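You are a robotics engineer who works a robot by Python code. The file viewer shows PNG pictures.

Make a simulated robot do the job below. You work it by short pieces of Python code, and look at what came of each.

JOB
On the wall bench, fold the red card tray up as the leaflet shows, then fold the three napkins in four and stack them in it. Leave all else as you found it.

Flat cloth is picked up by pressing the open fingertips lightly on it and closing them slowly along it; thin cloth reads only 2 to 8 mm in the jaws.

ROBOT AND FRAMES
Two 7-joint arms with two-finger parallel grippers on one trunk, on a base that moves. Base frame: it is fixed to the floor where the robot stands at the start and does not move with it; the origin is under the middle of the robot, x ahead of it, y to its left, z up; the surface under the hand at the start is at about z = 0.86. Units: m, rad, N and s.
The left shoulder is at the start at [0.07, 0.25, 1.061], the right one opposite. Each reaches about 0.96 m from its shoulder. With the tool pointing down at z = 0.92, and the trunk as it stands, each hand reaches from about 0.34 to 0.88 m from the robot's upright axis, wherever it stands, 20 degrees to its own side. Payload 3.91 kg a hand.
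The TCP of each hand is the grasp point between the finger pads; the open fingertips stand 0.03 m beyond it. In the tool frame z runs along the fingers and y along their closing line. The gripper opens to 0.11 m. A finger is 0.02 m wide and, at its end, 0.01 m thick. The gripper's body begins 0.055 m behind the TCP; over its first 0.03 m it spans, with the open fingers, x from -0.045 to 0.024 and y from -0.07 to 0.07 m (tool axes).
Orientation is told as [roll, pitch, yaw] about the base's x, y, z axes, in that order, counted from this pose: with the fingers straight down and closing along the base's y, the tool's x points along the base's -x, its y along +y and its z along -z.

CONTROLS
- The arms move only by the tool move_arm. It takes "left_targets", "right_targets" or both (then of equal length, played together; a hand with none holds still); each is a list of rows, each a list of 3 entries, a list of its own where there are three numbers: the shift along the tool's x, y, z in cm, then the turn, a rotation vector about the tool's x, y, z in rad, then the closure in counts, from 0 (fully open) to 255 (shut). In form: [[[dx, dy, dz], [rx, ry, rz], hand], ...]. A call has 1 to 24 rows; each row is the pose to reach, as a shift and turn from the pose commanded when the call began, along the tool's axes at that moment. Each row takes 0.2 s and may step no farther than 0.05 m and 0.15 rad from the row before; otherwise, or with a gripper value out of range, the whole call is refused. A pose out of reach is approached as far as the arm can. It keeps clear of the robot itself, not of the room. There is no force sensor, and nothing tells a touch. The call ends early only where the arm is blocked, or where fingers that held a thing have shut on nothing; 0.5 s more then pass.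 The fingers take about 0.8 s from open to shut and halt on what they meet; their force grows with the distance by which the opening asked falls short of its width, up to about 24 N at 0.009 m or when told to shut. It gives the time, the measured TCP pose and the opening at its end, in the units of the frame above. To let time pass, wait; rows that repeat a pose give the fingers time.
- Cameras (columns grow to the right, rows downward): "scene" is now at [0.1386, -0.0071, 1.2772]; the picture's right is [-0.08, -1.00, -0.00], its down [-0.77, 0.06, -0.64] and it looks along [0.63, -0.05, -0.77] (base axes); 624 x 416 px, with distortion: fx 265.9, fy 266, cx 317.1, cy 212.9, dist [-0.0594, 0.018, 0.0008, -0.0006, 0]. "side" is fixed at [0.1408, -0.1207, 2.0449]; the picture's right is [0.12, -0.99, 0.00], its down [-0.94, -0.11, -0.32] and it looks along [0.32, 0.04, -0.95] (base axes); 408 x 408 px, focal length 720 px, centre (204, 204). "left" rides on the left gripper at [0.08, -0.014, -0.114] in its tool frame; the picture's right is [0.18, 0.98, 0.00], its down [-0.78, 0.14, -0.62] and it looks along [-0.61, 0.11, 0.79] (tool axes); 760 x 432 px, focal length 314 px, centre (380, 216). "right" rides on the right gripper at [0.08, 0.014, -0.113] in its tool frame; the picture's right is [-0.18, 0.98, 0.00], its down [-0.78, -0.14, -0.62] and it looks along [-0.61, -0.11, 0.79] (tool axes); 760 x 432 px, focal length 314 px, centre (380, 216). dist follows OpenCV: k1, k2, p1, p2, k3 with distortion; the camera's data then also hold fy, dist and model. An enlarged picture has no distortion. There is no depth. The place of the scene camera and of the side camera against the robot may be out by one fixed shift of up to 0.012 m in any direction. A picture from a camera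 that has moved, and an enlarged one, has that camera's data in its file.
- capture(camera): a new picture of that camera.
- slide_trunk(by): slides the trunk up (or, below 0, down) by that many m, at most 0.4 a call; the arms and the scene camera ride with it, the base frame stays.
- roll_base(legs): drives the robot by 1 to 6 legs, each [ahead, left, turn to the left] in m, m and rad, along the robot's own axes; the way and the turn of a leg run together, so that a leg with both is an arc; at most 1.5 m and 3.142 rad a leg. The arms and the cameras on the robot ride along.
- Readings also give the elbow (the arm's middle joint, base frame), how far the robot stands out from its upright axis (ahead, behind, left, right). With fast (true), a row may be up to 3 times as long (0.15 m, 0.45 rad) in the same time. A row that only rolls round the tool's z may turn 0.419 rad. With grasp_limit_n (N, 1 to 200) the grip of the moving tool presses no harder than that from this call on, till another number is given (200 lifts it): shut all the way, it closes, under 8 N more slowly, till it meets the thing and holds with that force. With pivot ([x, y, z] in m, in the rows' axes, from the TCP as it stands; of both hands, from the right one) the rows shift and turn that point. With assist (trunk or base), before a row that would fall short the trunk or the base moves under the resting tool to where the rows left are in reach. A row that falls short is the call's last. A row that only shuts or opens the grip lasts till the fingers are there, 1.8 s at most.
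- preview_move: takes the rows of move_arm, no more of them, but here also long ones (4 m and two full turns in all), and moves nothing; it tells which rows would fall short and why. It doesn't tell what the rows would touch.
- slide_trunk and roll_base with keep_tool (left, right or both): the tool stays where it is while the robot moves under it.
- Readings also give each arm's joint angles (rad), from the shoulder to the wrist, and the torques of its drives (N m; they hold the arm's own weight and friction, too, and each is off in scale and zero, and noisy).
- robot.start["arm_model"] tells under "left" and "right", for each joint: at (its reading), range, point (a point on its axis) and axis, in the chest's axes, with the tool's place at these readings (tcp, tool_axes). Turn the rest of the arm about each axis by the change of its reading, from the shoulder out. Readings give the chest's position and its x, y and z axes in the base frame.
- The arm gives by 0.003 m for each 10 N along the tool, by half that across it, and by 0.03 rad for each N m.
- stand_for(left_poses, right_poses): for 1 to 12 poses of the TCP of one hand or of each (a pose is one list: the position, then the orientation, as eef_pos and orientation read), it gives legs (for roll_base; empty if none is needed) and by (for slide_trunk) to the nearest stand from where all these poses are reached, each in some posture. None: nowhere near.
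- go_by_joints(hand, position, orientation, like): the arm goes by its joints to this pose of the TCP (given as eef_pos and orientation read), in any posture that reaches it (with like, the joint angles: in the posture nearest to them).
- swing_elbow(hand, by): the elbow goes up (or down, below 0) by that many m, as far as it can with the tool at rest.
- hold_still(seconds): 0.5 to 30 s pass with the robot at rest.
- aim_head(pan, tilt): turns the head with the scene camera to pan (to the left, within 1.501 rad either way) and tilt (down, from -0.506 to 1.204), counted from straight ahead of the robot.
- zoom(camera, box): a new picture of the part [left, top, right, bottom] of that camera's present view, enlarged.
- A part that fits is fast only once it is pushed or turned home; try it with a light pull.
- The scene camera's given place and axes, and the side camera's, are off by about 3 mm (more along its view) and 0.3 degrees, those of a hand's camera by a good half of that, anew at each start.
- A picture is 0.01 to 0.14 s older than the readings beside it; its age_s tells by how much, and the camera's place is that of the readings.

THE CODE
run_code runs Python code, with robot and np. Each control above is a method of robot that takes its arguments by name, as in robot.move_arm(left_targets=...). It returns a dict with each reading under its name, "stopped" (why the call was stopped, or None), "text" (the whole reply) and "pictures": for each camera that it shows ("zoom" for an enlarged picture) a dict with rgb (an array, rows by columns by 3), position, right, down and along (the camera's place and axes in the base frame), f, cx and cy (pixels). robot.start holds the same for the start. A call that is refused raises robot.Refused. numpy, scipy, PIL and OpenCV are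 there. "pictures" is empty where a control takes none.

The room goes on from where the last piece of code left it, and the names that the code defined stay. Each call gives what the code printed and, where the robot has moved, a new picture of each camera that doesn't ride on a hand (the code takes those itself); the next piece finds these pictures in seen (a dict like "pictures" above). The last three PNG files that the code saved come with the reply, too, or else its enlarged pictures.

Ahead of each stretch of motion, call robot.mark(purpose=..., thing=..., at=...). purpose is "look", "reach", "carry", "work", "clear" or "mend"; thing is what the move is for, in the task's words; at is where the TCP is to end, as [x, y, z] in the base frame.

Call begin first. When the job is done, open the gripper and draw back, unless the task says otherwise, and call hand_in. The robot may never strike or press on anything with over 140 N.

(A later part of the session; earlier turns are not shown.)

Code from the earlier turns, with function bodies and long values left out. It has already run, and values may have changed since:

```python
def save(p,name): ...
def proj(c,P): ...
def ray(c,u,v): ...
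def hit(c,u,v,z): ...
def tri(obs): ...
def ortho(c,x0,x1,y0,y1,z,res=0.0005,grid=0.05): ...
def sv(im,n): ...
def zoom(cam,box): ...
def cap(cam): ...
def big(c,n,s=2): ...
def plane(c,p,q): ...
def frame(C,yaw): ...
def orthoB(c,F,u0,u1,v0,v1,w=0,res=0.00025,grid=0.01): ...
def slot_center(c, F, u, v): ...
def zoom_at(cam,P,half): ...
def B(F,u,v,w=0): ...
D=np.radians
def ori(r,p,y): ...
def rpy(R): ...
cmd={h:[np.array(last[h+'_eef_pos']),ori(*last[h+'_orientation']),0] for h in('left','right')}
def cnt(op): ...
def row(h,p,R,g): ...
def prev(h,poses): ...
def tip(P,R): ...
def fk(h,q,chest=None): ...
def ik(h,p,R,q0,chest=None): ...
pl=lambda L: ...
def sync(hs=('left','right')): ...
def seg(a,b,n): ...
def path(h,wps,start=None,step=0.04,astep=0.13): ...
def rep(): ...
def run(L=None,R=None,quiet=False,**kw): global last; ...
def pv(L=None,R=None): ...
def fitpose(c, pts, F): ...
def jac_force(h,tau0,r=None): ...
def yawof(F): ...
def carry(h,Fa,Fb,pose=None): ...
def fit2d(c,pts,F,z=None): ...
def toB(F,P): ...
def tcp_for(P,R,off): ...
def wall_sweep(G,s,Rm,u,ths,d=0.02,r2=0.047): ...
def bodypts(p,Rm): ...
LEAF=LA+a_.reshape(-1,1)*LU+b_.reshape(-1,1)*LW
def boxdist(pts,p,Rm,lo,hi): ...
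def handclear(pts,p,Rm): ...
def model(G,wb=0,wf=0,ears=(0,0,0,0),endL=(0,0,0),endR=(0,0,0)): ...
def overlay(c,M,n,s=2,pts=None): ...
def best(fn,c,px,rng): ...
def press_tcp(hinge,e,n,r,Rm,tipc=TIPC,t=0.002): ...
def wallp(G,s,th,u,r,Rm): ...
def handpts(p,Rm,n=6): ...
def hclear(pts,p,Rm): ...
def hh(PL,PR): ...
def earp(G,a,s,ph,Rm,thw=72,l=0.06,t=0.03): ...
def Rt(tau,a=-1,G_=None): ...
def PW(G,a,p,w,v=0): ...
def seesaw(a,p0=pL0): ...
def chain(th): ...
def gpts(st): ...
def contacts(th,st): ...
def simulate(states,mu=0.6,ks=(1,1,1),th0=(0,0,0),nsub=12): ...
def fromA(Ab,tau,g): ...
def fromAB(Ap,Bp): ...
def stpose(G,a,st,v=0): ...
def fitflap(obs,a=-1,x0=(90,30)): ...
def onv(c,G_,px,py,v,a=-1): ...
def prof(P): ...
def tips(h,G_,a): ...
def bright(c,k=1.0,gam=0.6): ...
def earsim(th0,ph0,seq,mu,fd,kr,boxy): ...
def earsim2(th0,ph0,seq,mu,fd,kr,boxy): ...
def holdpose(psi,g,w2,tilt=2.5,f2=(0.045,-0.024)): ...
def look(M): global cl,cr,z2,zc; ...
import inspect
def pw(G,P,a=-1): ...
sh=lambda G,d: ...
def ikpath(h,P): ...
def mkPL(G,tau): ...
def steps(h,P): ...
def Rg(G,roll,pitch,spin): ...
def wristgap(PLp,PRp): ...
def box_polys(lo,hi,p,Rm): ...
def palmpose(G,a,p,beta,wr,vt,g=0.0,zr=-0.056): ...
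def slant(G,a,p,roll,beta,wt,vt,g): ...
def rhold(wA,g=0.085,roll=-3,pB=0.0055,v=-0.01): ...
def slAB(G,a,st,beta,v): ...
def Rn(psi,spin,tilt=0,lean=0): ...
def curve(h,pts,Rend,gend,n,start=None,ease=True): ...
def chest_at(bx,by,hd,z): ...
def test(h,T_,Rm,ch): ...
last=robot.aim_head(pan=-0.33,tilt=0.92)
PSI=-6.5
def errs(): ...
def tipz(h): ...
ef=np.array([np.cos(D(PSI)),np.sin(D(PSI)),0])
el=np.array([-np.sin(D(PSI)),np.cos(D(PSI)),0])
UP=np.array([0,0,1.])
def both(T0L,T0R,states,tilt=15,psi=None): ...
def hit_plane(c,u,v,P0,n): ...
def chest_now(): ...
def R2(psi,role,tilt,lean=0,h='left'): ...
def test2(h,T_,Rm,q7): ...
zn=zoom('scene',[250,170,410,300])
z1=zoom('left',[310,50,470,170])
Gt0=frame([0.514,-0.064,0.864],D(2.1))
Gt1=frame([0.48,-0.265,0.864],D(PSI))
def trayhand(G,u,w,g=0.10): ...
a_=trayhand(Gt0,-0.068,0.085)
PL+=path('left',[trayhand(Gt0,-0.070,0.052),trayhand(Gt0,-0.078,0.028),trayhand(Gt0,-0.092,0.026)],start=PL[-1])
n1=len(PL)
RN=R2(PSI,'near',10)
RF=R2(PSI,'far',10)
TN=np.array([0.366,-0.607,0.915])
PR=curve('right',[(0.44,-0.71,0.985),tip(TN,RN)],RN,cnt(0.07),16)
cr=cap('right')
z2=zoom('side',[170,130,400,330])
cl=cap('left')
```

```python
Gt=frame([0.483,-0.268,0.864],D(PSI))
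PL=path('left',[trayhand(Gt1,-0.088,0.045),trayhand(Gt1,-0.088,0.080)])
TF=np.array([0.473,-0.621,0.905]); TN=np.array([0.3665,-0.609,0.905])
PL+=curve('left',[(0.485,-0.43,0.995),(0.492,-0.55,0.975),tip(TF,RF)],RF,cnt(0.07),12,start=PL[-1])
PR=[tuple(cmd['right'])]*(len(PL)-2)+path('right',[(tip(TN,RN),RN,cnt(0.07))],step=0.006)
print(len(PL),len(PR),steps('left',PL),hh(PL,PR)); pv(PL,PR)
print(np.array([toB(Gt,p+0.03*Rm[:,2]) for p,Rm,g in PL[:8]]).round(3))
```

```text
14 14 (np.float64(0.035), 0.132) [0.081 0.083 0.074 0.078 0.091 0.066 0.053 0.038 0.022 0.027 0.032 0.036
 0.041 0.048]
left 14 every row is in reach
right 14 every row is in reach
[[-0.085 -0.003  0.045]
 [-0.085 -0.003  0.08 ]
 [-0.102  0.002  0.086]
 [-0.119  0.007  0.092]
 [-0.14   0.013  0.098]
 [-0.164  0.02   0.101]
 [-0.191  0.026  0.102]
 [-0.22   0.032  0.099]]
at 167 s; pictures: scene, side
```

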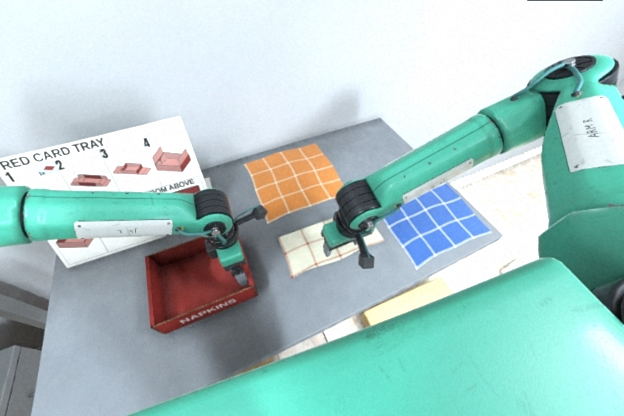

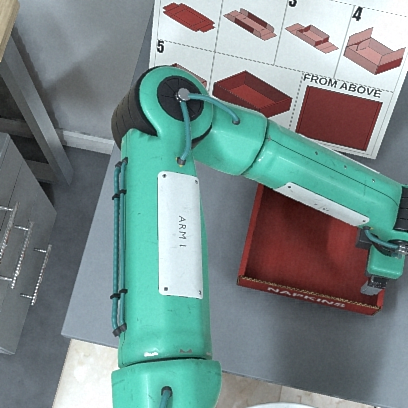

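```python
PL=path('left',[trayhand(Gt1,-0.088,0.045),trayhand(Gt1,-0.088,0.080)])
PL+=curve('left',[(0.497,-0.43,0.995),(0.512,-0.55,0.975),tip(TF,RF)],RF,cnt(0.07),12,start=PL[-1])
print(hh(PL,PR).min(),steps('left',PL))
robot.mark(purpose='reach',thing='white napkin',at=list(map(float,PL[-1][0])))
run(L=PL,R=PR)
cl=cap('left'); cr=cap('right')
sv(np.vstack([ortho(cl,0.36,0.54,-0.80,-0.43,0.864,res=0.0004),ortho(cr,0.32,0.50,-0.80,-0.43,0.866,res=0.0004)]),'a.png')
```

```text
0.042 (np.float64(0.035), 0.132)
["left joints allow a turn about the tool's z of: [4.189, -1.745]", "right joints allow a turn about the tool's z of: [5.585, -1.571]"]
left [ 0.4784 -0.6223  0.9345] err mm [ 0.2 -0.7 -0. ] rpy [  0.  -10.1 173.6] aerr 0.14 open 0.0695
    q [ 1.44 -0.21 -1.89  1.05 -1.36  1.29  1.32] tau [23.8  0.9  7.6  0.1  0.4 -0.2 -0.1]
right [ 0.3604 -0.6098  0.934 ] err mm [-0.9 -1.4 -0.5] rpy [ 0.  -9.8 -6.4] aerr 0.22 open 0.0711
    q [ 1.62  0.8  -2.19  2.25 -2.14  1.09 -1.62] tau [22.7 -0.8  5.9  3.5 -0.1  0.   0. ]
t 170.5 stopped None chest [-0.0136, -0.3287, 1.2939]
at 171 s; pictures: scene, side, a.png
```

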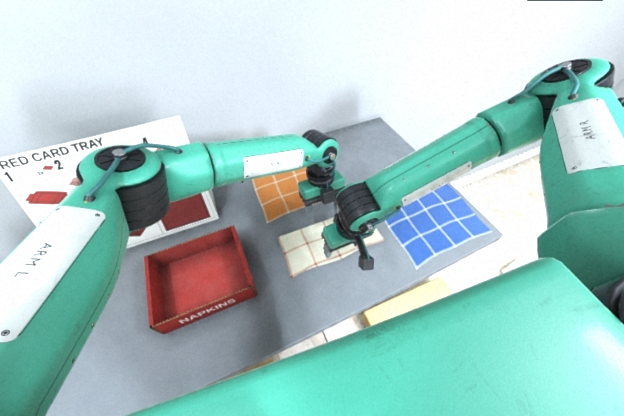

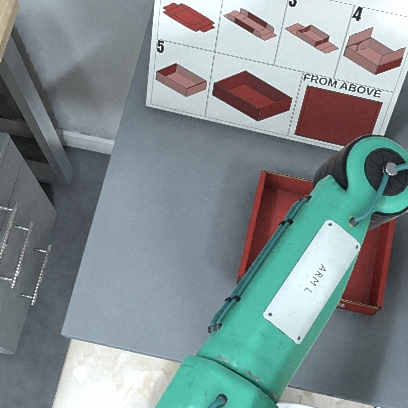

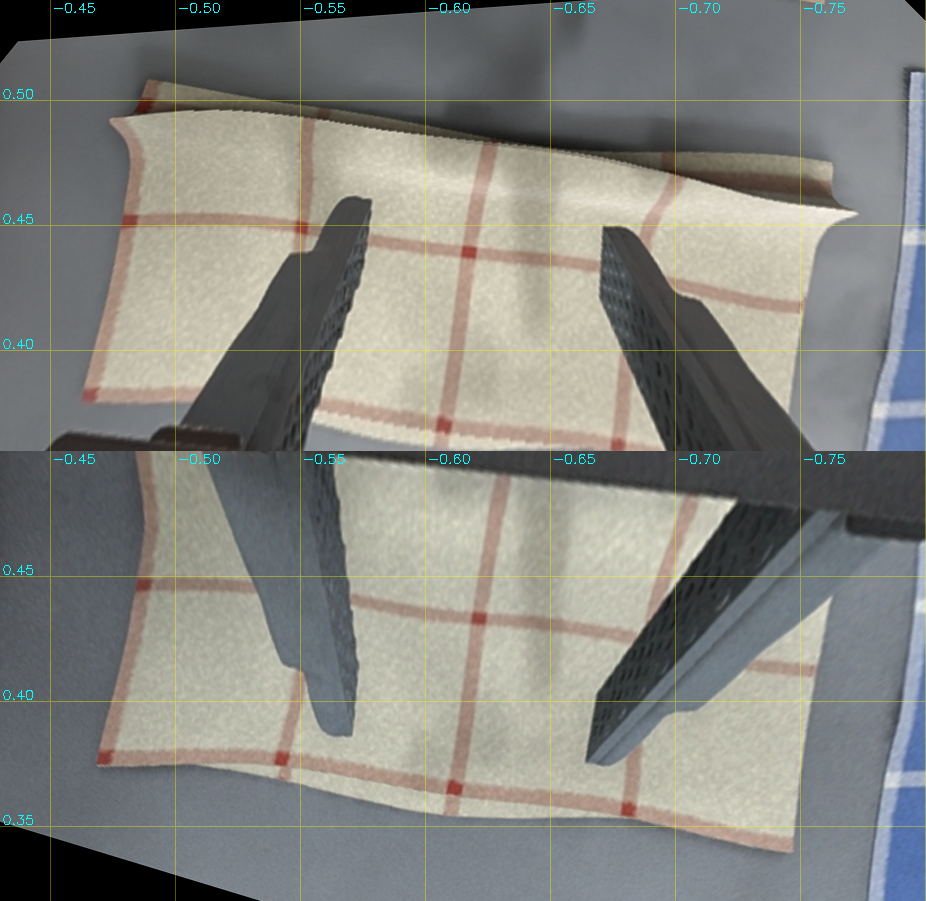

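```python
TF=np.array([0.473,-0.6215,0.873]); TN=np.array([0.367,-0.608,0.874])
run(L=path('left',[(tip(TF,RF),RF,None)],step=0.017),R=path('right',[(tip(TN,RN),RN,None)],step=0.017),quiet=True)
print(errs(),tipz('left'),tipz('right'),last['left_joint torques'],last['right_joint torques'])
TF[2]=0.8635; TN[2]=0.865
run(L=path('left',[(tip(TF,RF),RF,None)],step=0.006),R=path('right',[(tip(TN,RN),RN,None)],step=0.006),quiet=True)
print(errs(),tipz('left'),tipz('right'),last['left_joint torques'],last['right_joint torques'])
z1=zoom('left',[200,60,560,280]); z2=zoom('right',[200,60,560,280]); sv(np.vstack([z1['rgb'],z2['rgb']]),'a.png')
```

```text
{'left': [-0.2, -0.5, 0.6], 'right': [-1.2, -0.7, -0.4]} [0.8719, 0.8717] [0.8718, 0.8718] [22.65, -0.96, 6.48, -1.14, 0.35, -0.35, -0.01] [24.28, 0.09, 5.88, 3.5, -0.19, 0.0, 0.03]
{'left': [0.4, -0.5, 2.8], 'right': [-0.2, -0.9, 0.4]} [0.8644, 0.8647] [0.8634, 0.8638] [21.56, -1.07, 5.59, -1.42, 0.12, -0.44, -0.17] [22.09, -0.02, 5.6, 3.6, -0.02, -0.07, 0.02]
at 173 s; pictures: scene, side, a.png
```

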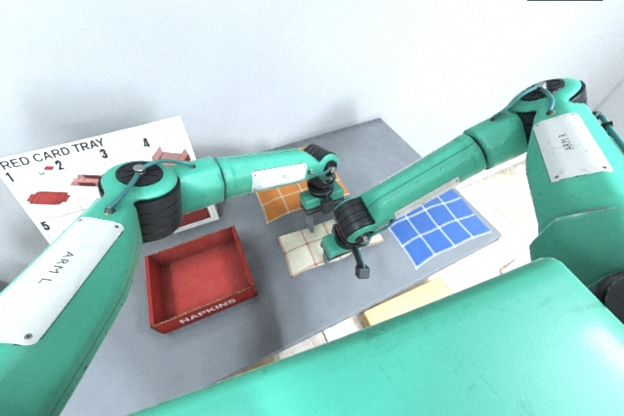

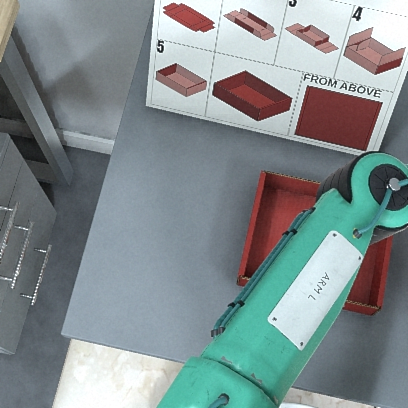

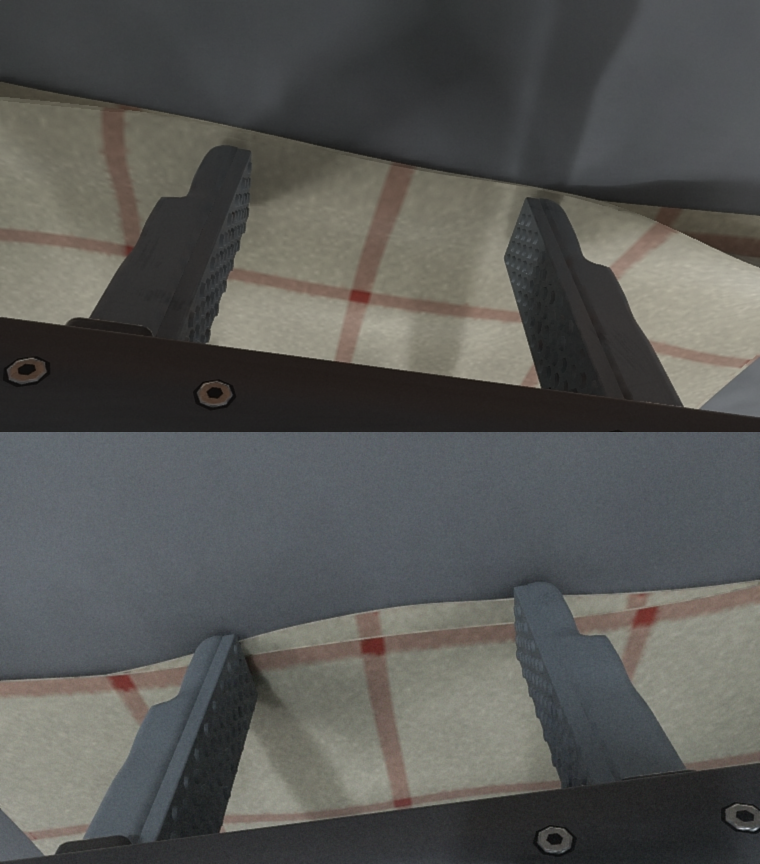

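```python
TN=np.array([0.368,-0.608,0.863])
gs=np.r_[0.07,np.linspace(0.07,0,10)[1:]]
PL=[(tip(TF,RF),RF,cnt(g)) for g in gs]; PR=[(tip(TN,RN),RN,cnt(g)) for g in gs]
robot.mark(purpose='work',thing='white napkin (pinch the middle of the strip)',at=list(map(float,PL[-1][0])))
run(L=PL,R=PR)
z1=zoom('left',[200,60,560,280]); z2=zoom('right',[200,60,560,280]); sv(np.vstack([z1['rgb'],z2['rgb']]),'a.png')
zn=zoom('scene',[250,170,410,300]); big(zn,'b.png',2)
```

```text
["left joints allow a turn about the tool's z of: [4.189, -1.745]", "right joints allow a turn about the tool's z of: [5.585, -1.571]"]
left [ 0.4781 -0.6229  0.8958] err mm [-0.1 -0.8  2.8] rpy [ -0.1 -10.3 173.4] aerr 0.34 open 0.0039
    q [ 1.37 -0.24 -1.92  0.97 -1.38  1.26  1.27] tau [21.5 -1.   6.  -1.9  0.  -0.4 -0. ]
right [ 0.3626 -0.6082  0.8947] err mm [-0.2 -0.8  2.2] rpy [  0.  -10.   -6.7] aerr 0.21 open 0.0041
    q [ 1.52  0.78 -2.19  2.18 -2.22  1.06 -1.6 ] tau [19.7  1.4  4.2  2.5  0.1  0.1 -0. ]
t 176.8 stopped None chest [-0.0149, -0.3278, 1.2954]
at 177 s; pictures: scene, side, a.png, b.png
```

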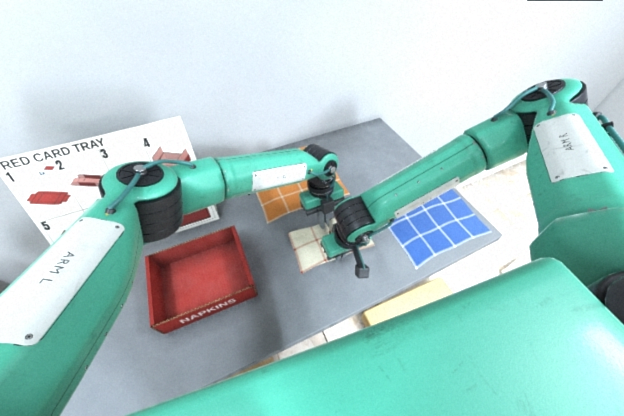

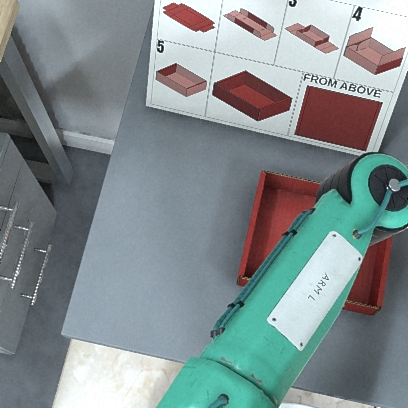

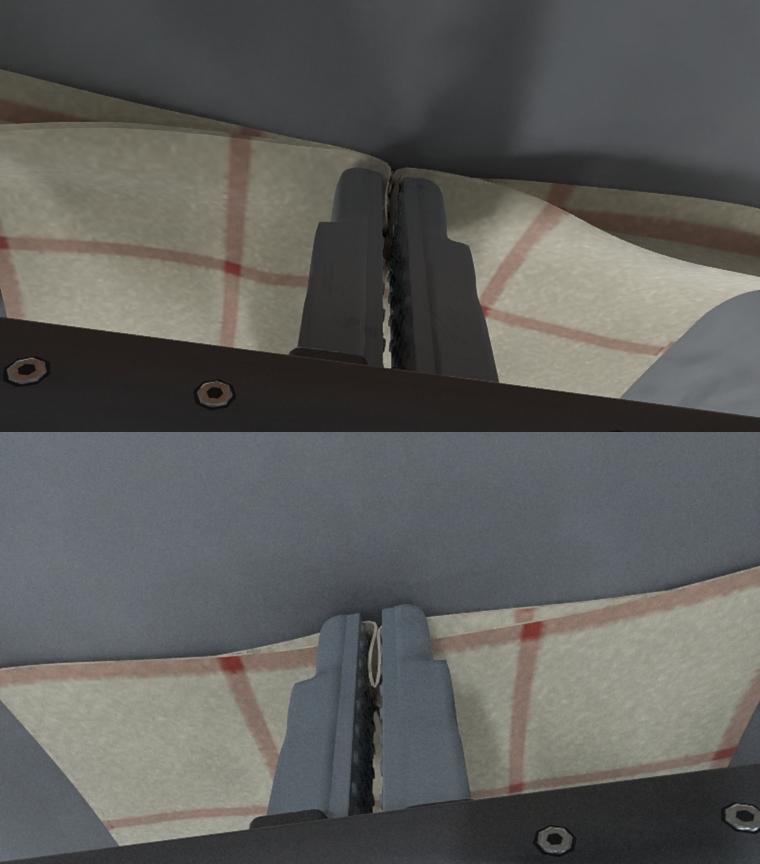

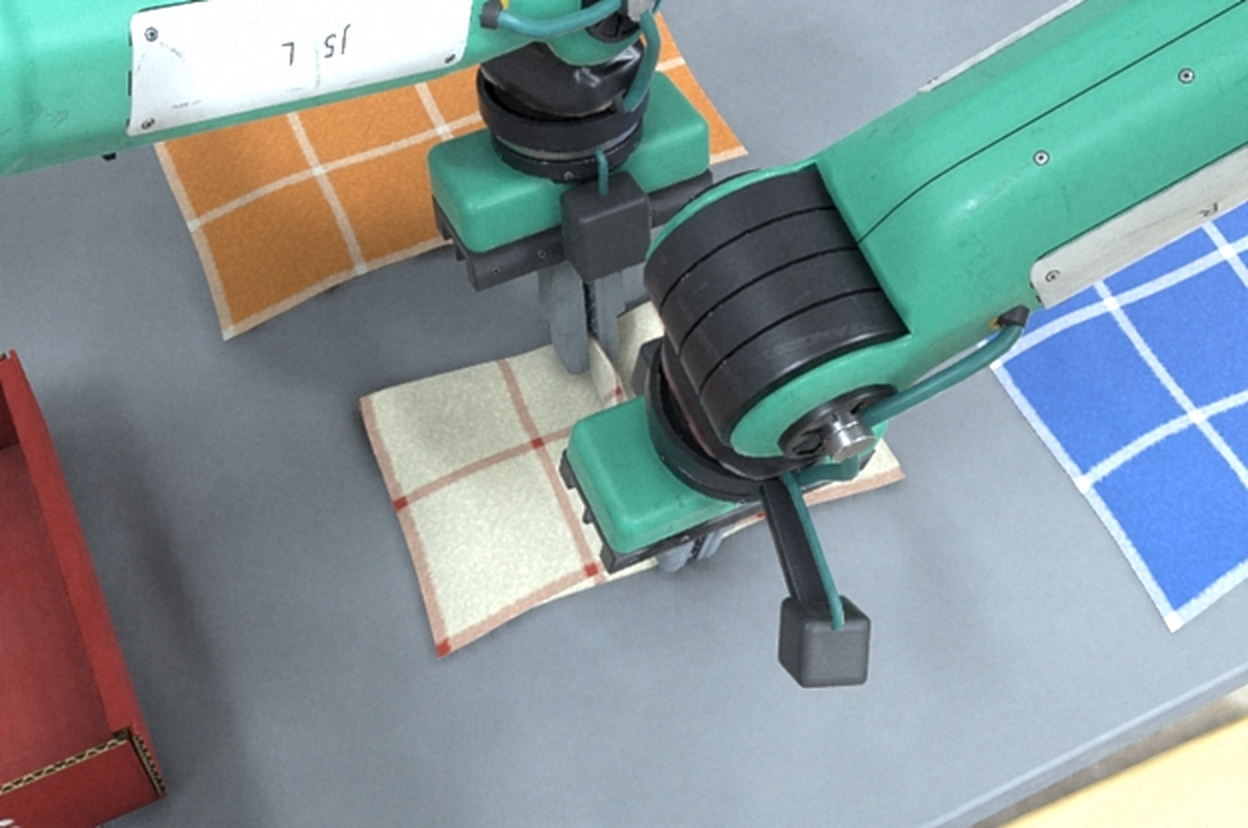

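```python
def pair(Mid,dFN,lean,g,tilt=10,psi=None):
    psi=PSI if psi is None else psi
    A=R2(psi,'far',tilt,lean); Bm=R2(psi,'near',tilt,lean)
    return (tip(Mid+dFN/2,A),A,cnt(g)),(tip(Mid-dFN/2,Bm),Bm,cnt(g))
def spline_pts(Q,n,k=0.5):
    Q=np.array(Q,float); d_=np.r_[0,np.cumsum(np.linalg.norm(np.diff(Q,axis=0),axis=1))]; d_/=d_[-1]
    from scipy.interpolate import PchipInterpolator
    cs=PchipInterpolator(d_,Q); t=np.arange(1,n+1)/n
    return cs(t-k*np.sin(2*np.pi*t)/(2*np.pi))
def unzip(P): return [a for a,b in P],[b for a,b in P]
Mid0=(TF+TN)/2+np.array([0,0,0.0025]); dFN=TF-TN; dFN[2]=0.001; dFN=dFN+0.001*ef
CT=np.array([0.4805,-0.270,0.8655])      # tray floor centre, between the two hands' reckonings
TP=lambda u,t:CT+u*el+t*UP
Q=[Mid0,Mid0+0.05*UP,Mid0+0.115*UP+0.008*el,Mid0+0.175*UP+0.07*el+0.012*ef,TP(-0.15,0.198)-0.008*ef,TP(-0.03,0.195),TP(0.045,0.165),TP(0.066,0.122)]
pts=spline_pts(Q,22)
PL,PR=unzip([pair(p,dFN,0,0) for p in pts])
LAY=[(0.060,0.110,2),(0.046,0.098,5),(0.028,0.082,9),(0.009,0.064,14),(-0.009,0.046,19),(-0.025,0.031,23),(-0.038,0.021,26),(-0.045,0.017,28)]
a_,b_=unzip([pair(TP(u,t),dFN,ln,0) for u,t,ln in LAY])
print(steps('left',PL),hh(PL+a_,PR+b_).min(),min(handclear(LEAF,p,Rm) for p,Rm,g in PL+a_))
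pv(PL+a_,PR+b_)
print(np.array([toB(Gt,p) for p in pts]).round(3)[8:])
```

```text
(np.float64(0.041), 0.0) 0.048 0.06139389304244458
left 30 every row is in reach
right 30 right hand would fall short: row 11, 12, 13, 14, 15, 16, 17, 18, 19, 20, 21, 22 (row 11: the arm would meet the other arm; short by 0.064 m and 0.0 rad; another posture of the arm reaches the last pose; with assist the robot looks for a place from which the rows are in reach)
[[-0.273 -0.01   0.18 ]
 [-0.236 -0.01   0.19 ]
 [-0.196 -0.01   0.197]
 [-0.155 -0.01   0.199]
 [-0.117 -0.008  0.199]
 [-0.08  -0.005  0.198]
 [-0.046 -0.003  0.197]
 [-0.017 -0.002  0.194]
 [ 0.011 -0.002  0.186]
 [ 0.032 -0.002  0.175]
 [ 0.045 -0.002  0.165]
 [ 0.053 -0.002  0.152]
 [ 0.059 -0.002  0.138]
 [ 0.064 -0.002  0.124]]
at 177 s; pictures: scene, side
```

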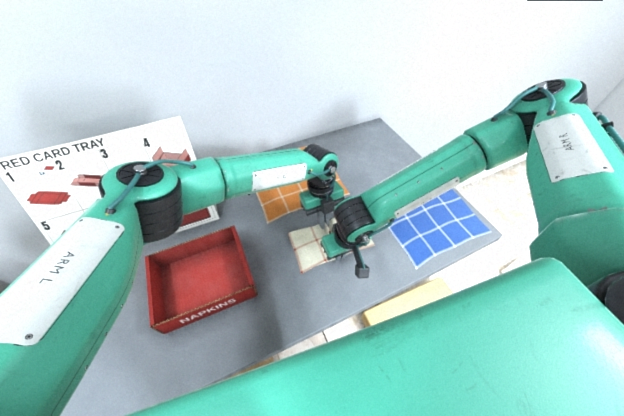

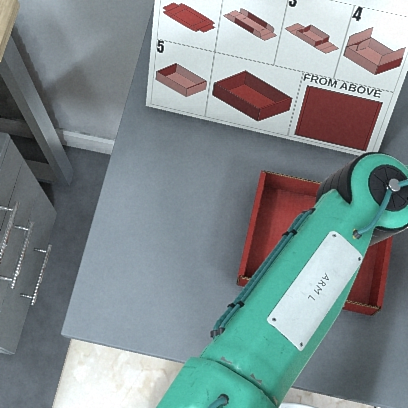

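```python
def pv2(L,R):
    idx=np.unique(np.linspace(0,len(L)-1,min(24,len(L))).round().astype(int))
    print(len(L),robot.preview_move(left_targets=[row('left',L[i][0],L[i][1],255) for i in idx],right_targets=[row('right',R[i][0],R[i][1],255) for i in idx])['text'][:600])
pv2(PL+a_,PR+b_)
print(ikpath('right',PR+b_)[[5,10,15,18,21,25,29]].round(2)); print(ikpath('left',PL+a_)[[5,10,15,18,21,25,29]].round(2))
```

```text
30 every row is in reach
[[ 1.74  0.83 -2.1   2.31 -1.95  1.18 -1.67]
 [ 1.83  0.42 -1.88  2.2  -1.68  1.29 -1.45]
 [ 1.78 -0.04 -1.8   1.84 -1.6   1.33 -1.36]
 [ 1.72 -0.2  -1.82  1.67 -1.62  1.31 -1.35]
 [ 1.66 -0.26 -1.88  1.59 -1.67  1.27 -1.35]
 [ 1.54 -0.01 -1.97  1.82 -1.96  1.   -1.23]
 [ 1.4   0.25 -2.02  1.93 -2.27  0.75 -1.2 ]]
[[ 1.55 -0.17 -1.83  1.13 -1.31  1.37  1.35]
 [ 1.7   0.22 -1.78  1.55 -1.27  1.42  1.37]
 [ 1.73  0.64 -1.83  1.8  -1.32  1.44  1.21]
 [ 1.7   0.78 -1.88  1.85 -1.38  1.42  1.12]
 [ 1.65  0.8  -1.91  1.84 -1.44  1.36  1.08]
 [ 1.58  0.51 -1.99  1.69 -1.52  1.44  1.28]
 [ 1.49  0.22 -2.06  1.45 -1.52  1.57  1.38]]
at 177 s; pictures: scene, side
```

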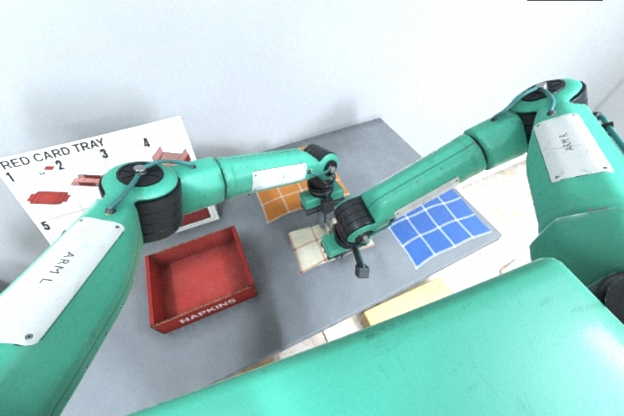

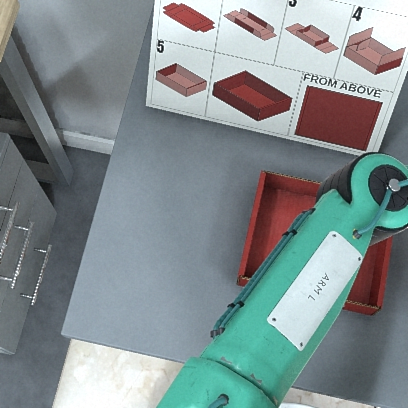

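```python
robot.mark(purpose='carry',thing='white napkin (second fold, into the tray)',at=list(map(float,a_[-1][0])))
run(L=PL[:17],R=PR[:17])
cl=cap('left'); cr=cap('right'); sv(np.vstack([cl['rgb'],cr['rgb']]),'a.png')
zn=zoom('scene',[110,170,300,345]); big(zn,'b.png',2)
```

```text
["left joints allow a turn about the tool's z of: [4.189, -2.094]", "right joints allow a turn about the tool's z of: [4.363, -1.571]"]
left [ 0.5388 -0.2611  1.0811] err mm [-1.6  3.4  1.3] rpy [  0.2 -10.1 173.3] aerr 0.28 open 0.0039
    q [ 1.74  0.71 -1.85  1.85 -1.33  1.44  1.18] tau [22.  -0.9  9.5 -3.2 -0.4 -0.6  0. ]
right [ 0.4234 -0.2468  1.0786] err mm [-0.6  2.9 -0.2] rpy [ -0.3 -10.1  -6.6] aerr 0.33 open 0.0039
    q [ 1.77 -0.12 -1.8   1.78 -1.61  1.33 -1.33] tau [25.3  1.   7.8  0.8  0.6 -0.2  0. ]
t 180.7 stopped None chest [-0.0128, -0.3231, 1.2953]
at 181 s; pictures: scene, side, a.png, b.png
```

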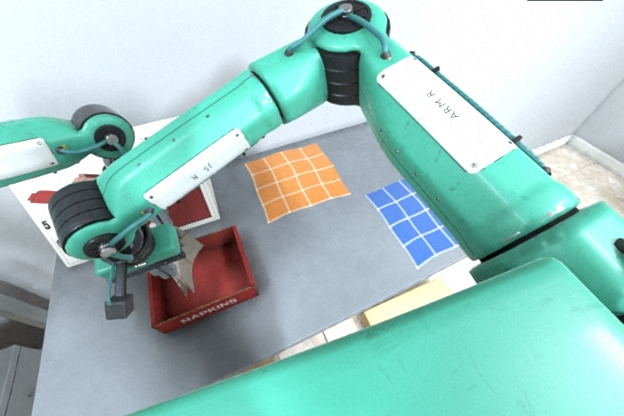

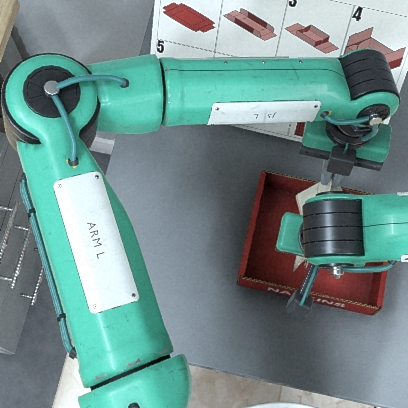

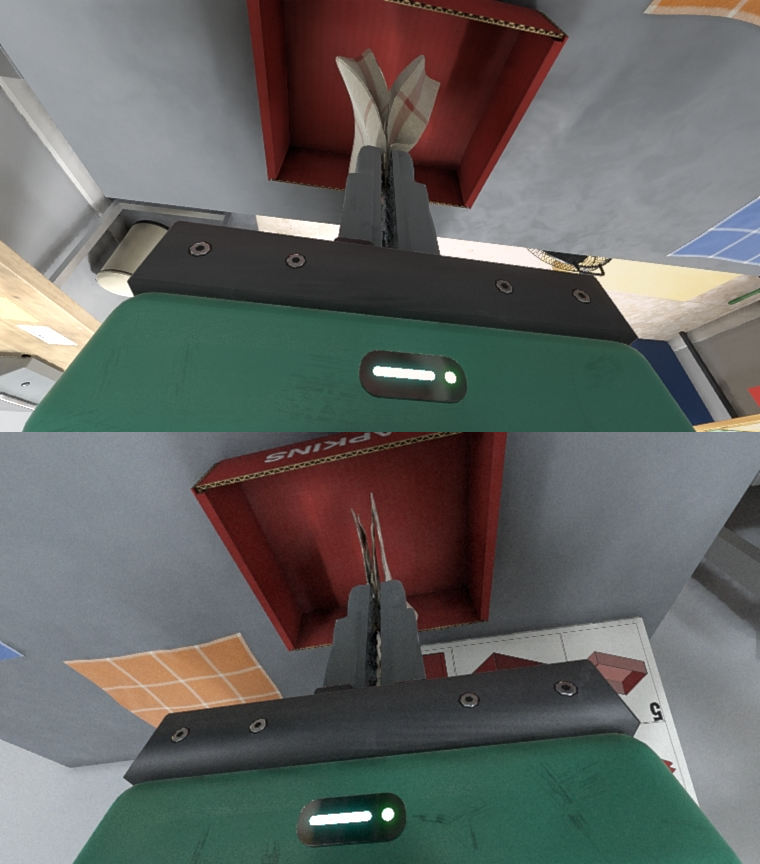

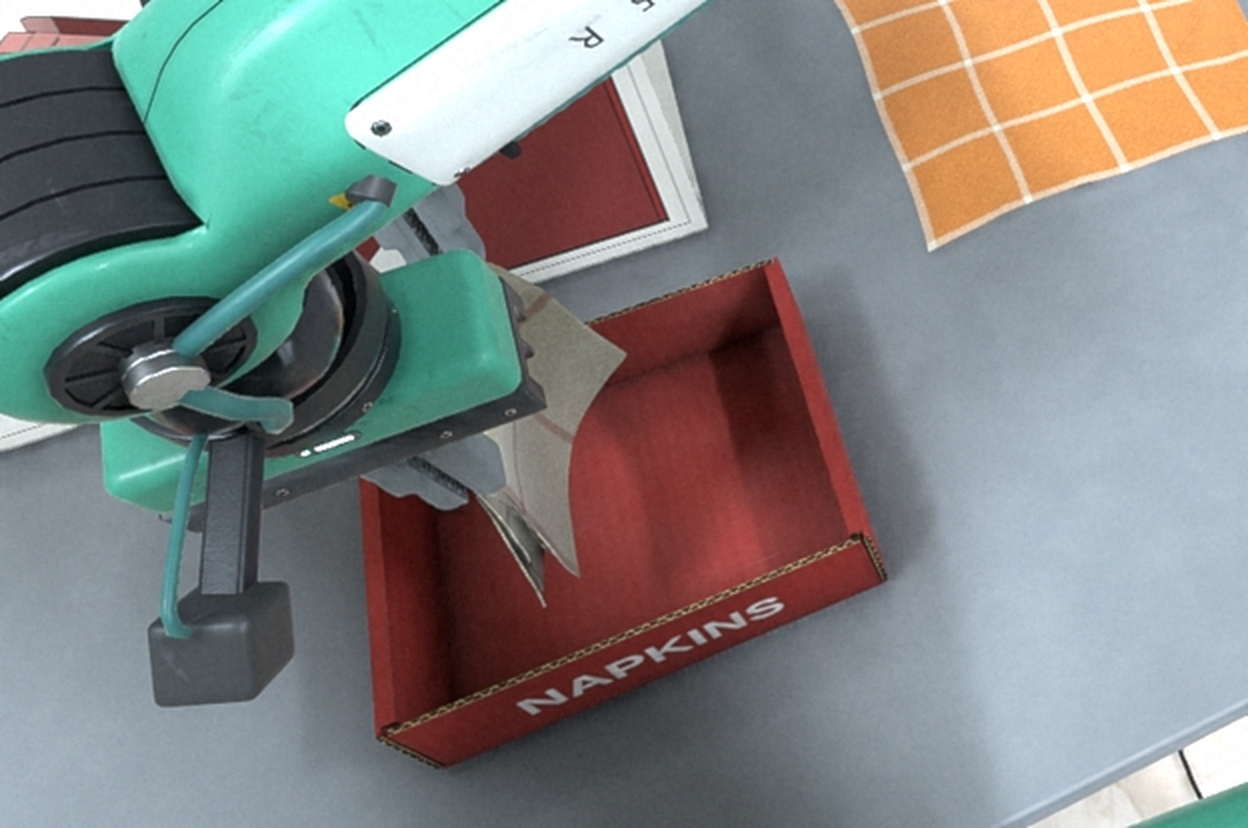

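```python
ENT=[(0.028,0.173,2),(0.043,0.156,4),(0.056,0.139,7),(0.069,0.125,10),(0.078,0.114,13)]
LAY=[(0.076,0.105,15),(0.062,0.098,17),(0.042,0.087,19),(0.020,0.069,22),(-0.002,0.051,24),(-0.022,0.035,27),(-0.038,0.024,29),(-0.049,0.018,30)]
a_,b_=unzip([pair(TP(u,t),dFN,ln,0) for u,t,ln in ENT+LAY]); pv2(a_,b_)
run(L=a_[:5],R=b_[:5])
z1=zoom('left',[230,0,560,230]); z2=zoom('right',[210,0,540,230]); sv(np.vstack([bright(z1,1,0.7)['rgb'],bright(z2,1,0.7)['rgb']]),'a.png')
zn=zoom('scene',[110,200,280,345]); big(zn,'b.png',2)
```

```text
13 every row is in reach
["left joints allow a turn about the tool's z of: [4.189, -1.745]", "right joints allow a turn about the tool's z of: [4.712, -1.745]"]
left [ 0.5454 -0.2044  1.0097] err mm [-1.4  2.1  0.9] rpy [-13.  -10.1 175.9] aerr 0.42 open 0.0039
    q [ 1.7   0.7  -2.    1.83 -1.48  1.48  1.2 ] tau [21.7  1.6  8.5 -1.8 -0.7 -0.4  0. ]
right [ 0.4303 -0.1897  1.0072] err mm [-0.1  2.  -0.6] rpy [13.1 -9.8 -8.8] aerr 0.11 open 0.0039
    q [ 1.6  -0.17 -1.87  1.7  -1.83  1.09 -1.25] tau [24.9 -2.1  8.5  2.9  0.8 -0.4  0. ]
t 184.9 stopped None chest [-0.0126, -0.3244, 1.2952]
at 186 s; pictures: scene, side, a.png, b.png
```

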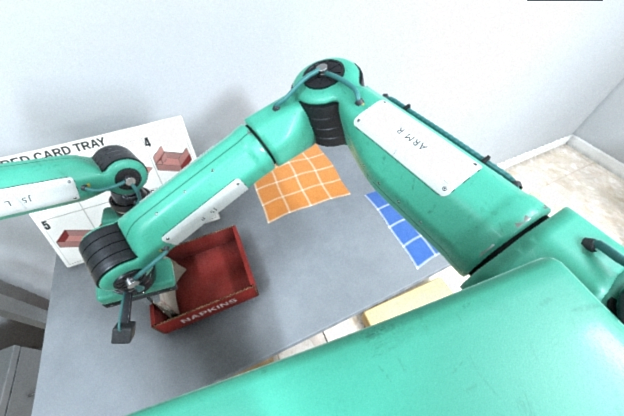

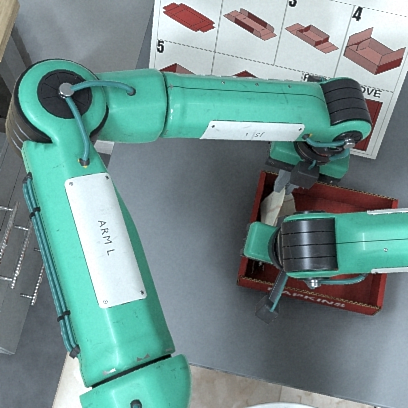

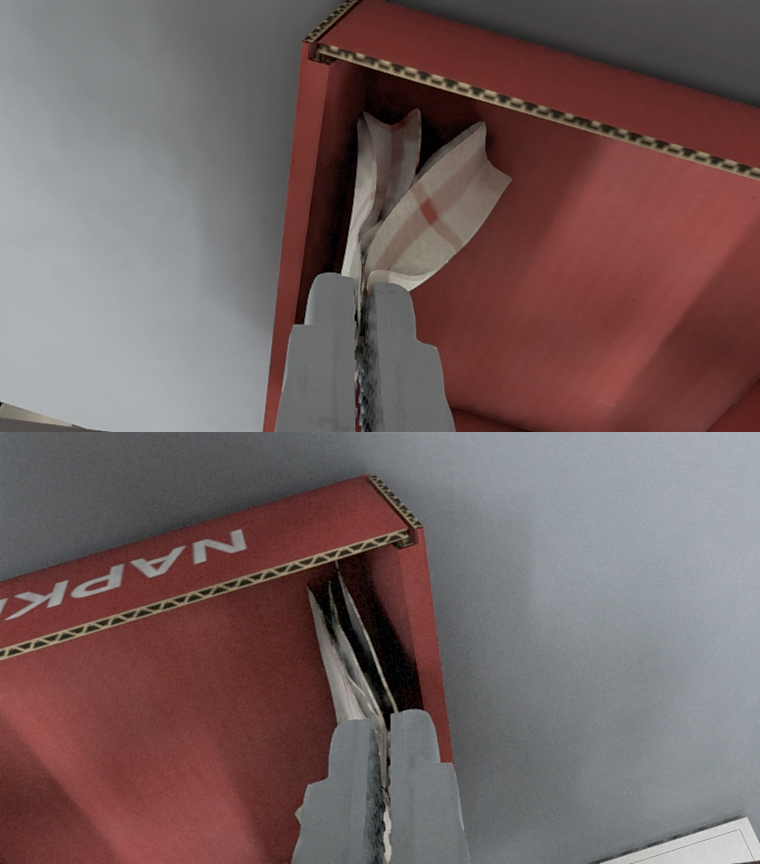

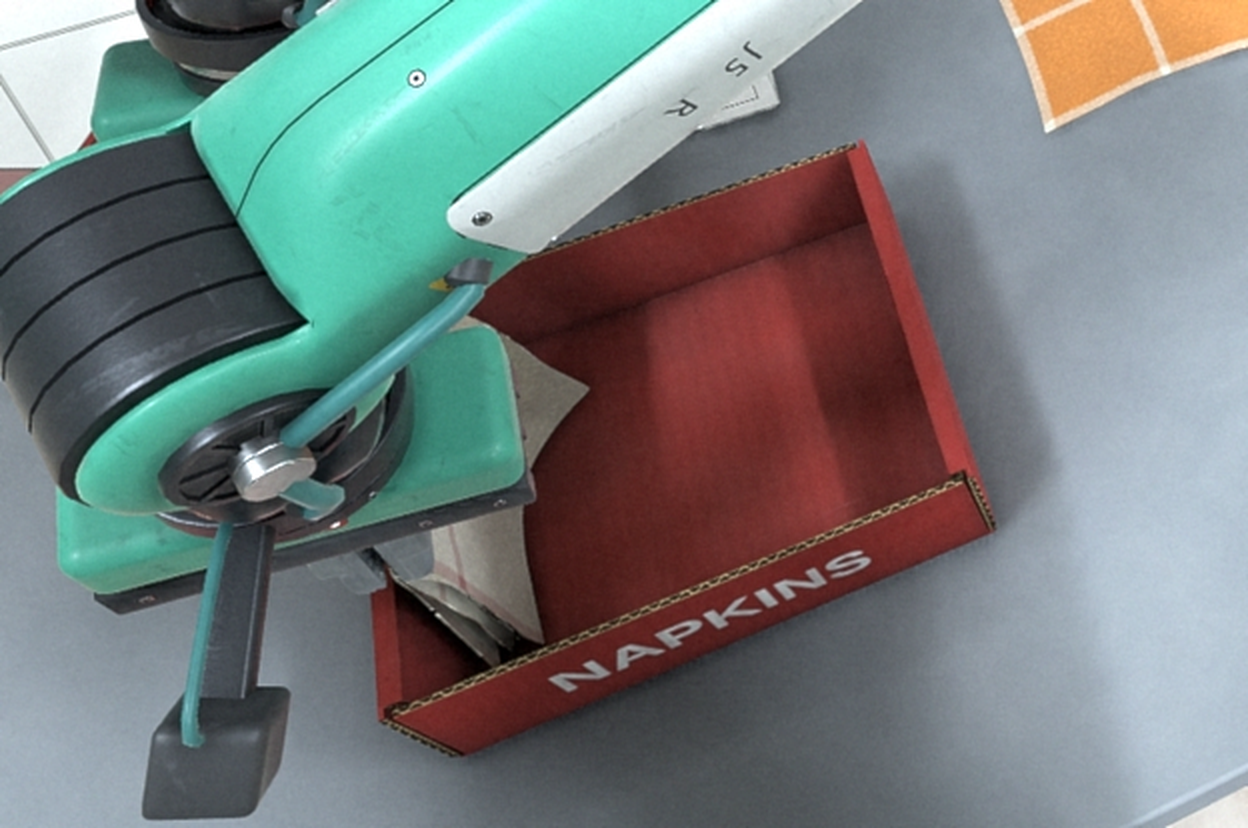

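```python
run(L=a_[5:],R=b_[5:])
z1=zoom('left',[150,0,560,260]); z2=zoom('right',[210,0,620,260]); sv(np.vstack([bright(z1,1,0.7)['rgb'],bright(z2,1,0.7)['rgb']]),'a.png')
zn=zoom('scene',[130,210,280,345]); big(bright(zn,1,0.8),'b.png',2)
z3=zoom('side',[230,160,400,325]); big(bright(z3,1,0.7),'c.png',2)
```

```text
["left joints allow a turn about the tool's z of: [4.363, -1.571]", "right joints allow a turn about the tool's z of: [5.411, -2.793]"]
left [ 0.5309 -0.3395  0.9106] err mm [-0.6  1.3  1. ] rpy [-30.3  -8.8 178.6] aerr 0.2 open 0.0037
    q [ 1.51  0.19 -2.08  1.45 -1.5   1.59  1.4 ] tau [23.9  0.7  6.9 -1.9 -0.2  0.   0. ]
right [ 0.415  -0.326   0.9078] err mm [-0.1 -0.  -0.8] rpy [ 30.3  -8.6 -11.6] aerr 0.14 open 0.0039
    q [ 1.39  0.28 -2.02  1.96 -2.31  0.72 -1.18] tau [25.8 -1.1  7.1  5.1  0.1 -0.4  0. ]
t 187.8 stopped None chest [-0.0126, -0.3261, 1.2964]
at 188 s; pictures: scene, side, a.png, b.png, c.png
```

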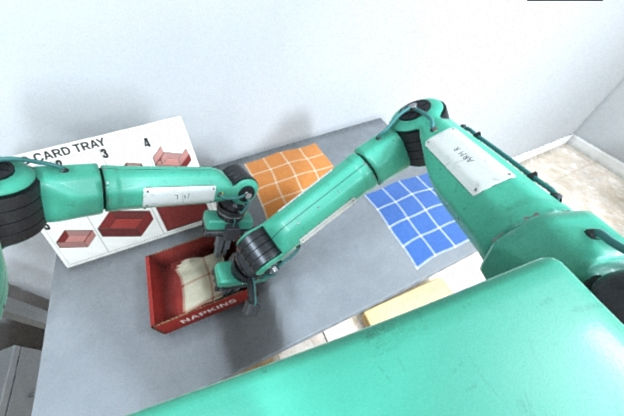

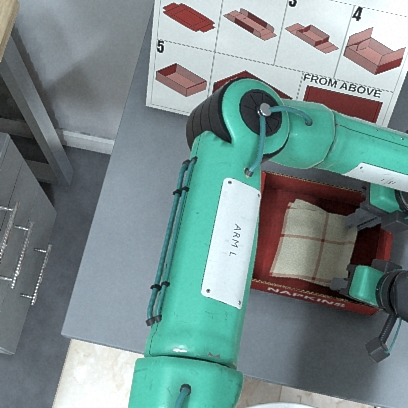

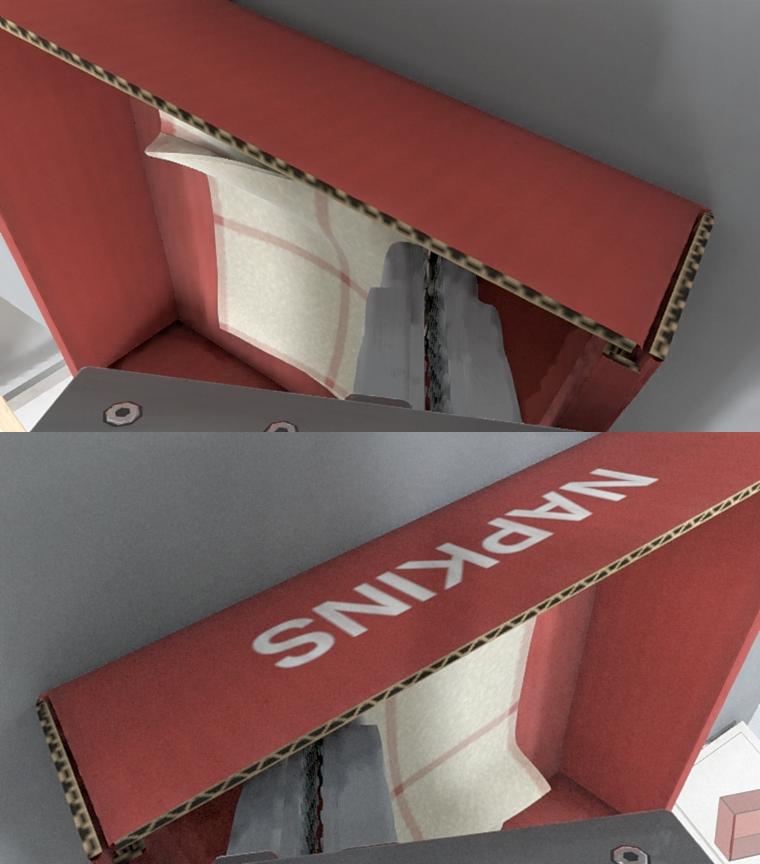

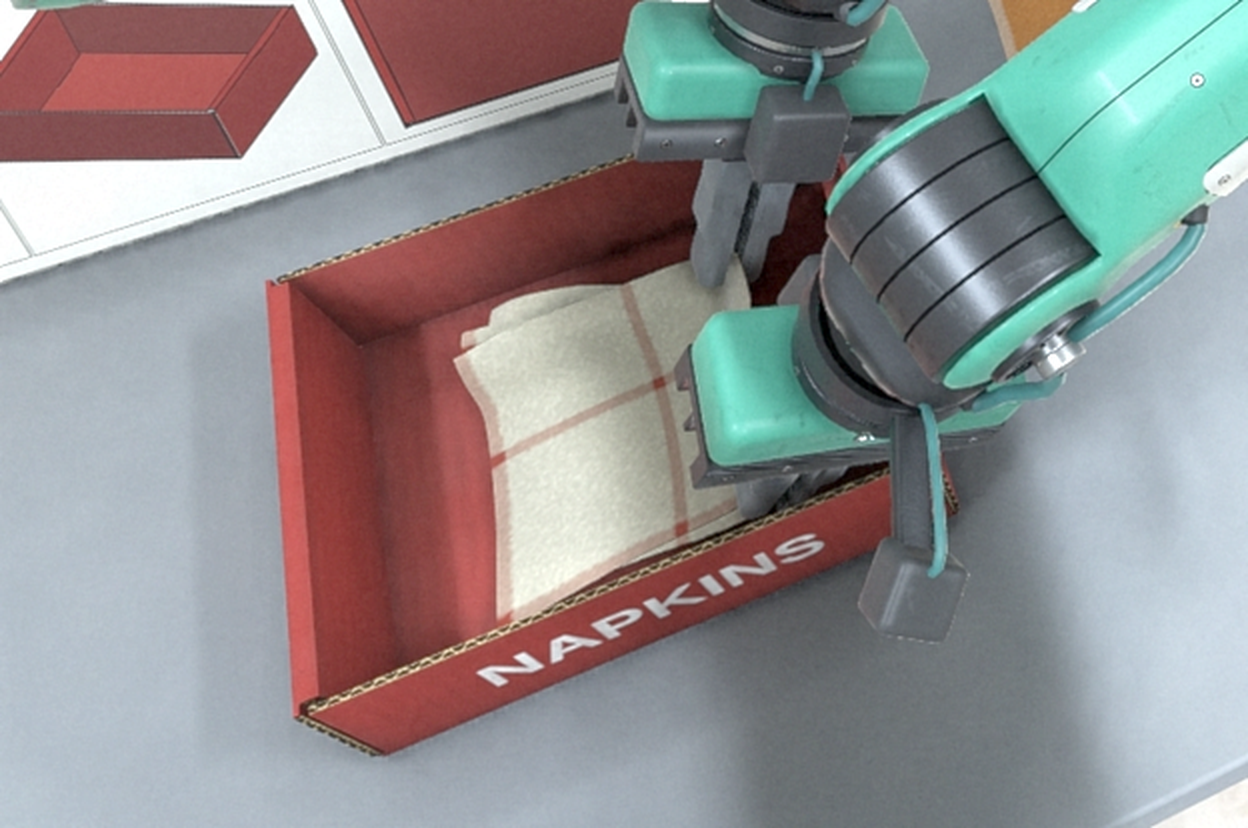

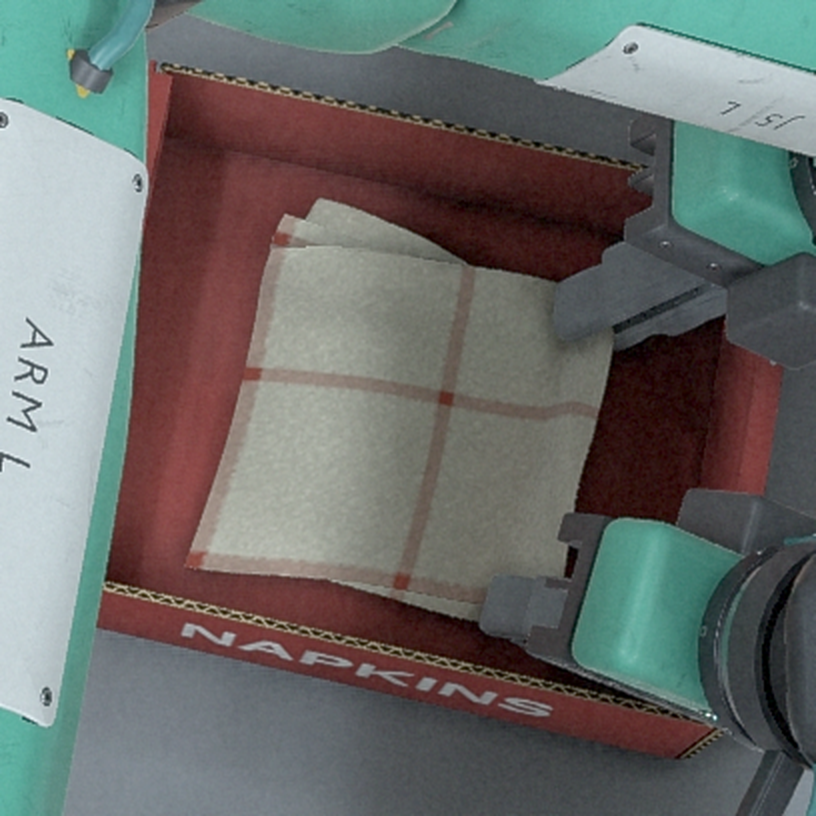

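```python
REL=[(-0.049,0.019,30,0.014),(-0.052,0.027,30,0.018),(-0.061,0.043,30,0.02),(-0.071,0.063,27,0.024),(-0.082,0.088,22,0.034)]
a_,b_=unzip([pair(TP(u,t),dFN,ln,g) for u,t,ln,g in REL])
robot.mark(purpose='clear',thing='white napkin',at=list(map(float,a_[-1][0])))
run(L=a_,R=b_)
z1=zoom('left',[150,0,560,260]); z2=zoom('right',[210,0,620,260]); sv(np.vstack([bright(z1,1,0.7)['rgb'],bright(z2,1,0.7)['rgb']]),'a.png')
zn=zoom('scene',[130,210,280,345]); big(bright(zn,1,0.8),'b.png',2)
z3=zoom('side',[230,160,400,325]); big(bright(z3,1,0.7),'c.png',2)
```

```text
["left joints allow a turn about the tool's z of: [4.363, -1.571]", "right joints allow a turn about the tool's z of: [5.411, -2.793]"]
left [ 0.528  -0.3695  0.982 ] err mm [-0.1  0.4  0.6] rpy [-22.2  -9.4 177.2] aerr 0.21 open 0.0338
    q [ 1.6   0.24 -1.97  1.54 -1.43  1.59  1.4 ] tau [23.7  0.8  8.2 -0.7  0.4  0.3 -0.1]
right [ 0.4112 -0.3556  0.9796] err mm [-0.6 -0.5 -0.8] rpy [ 22.4  -9.2 -10.5] aerr 0.23 open 0.0338
    q [ 1.6   0.3  -2.01  2.08 -2.08  0.85 -1.22] tau [26.9 -0.7  7.2  2.2 -0.2 -0.3 -0. ]
t 189.3 stopped None chest [-0.0126, -0.327, 1.2958]
at 189 s; pictures: scene, side, a.png, b.png, c.png
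```

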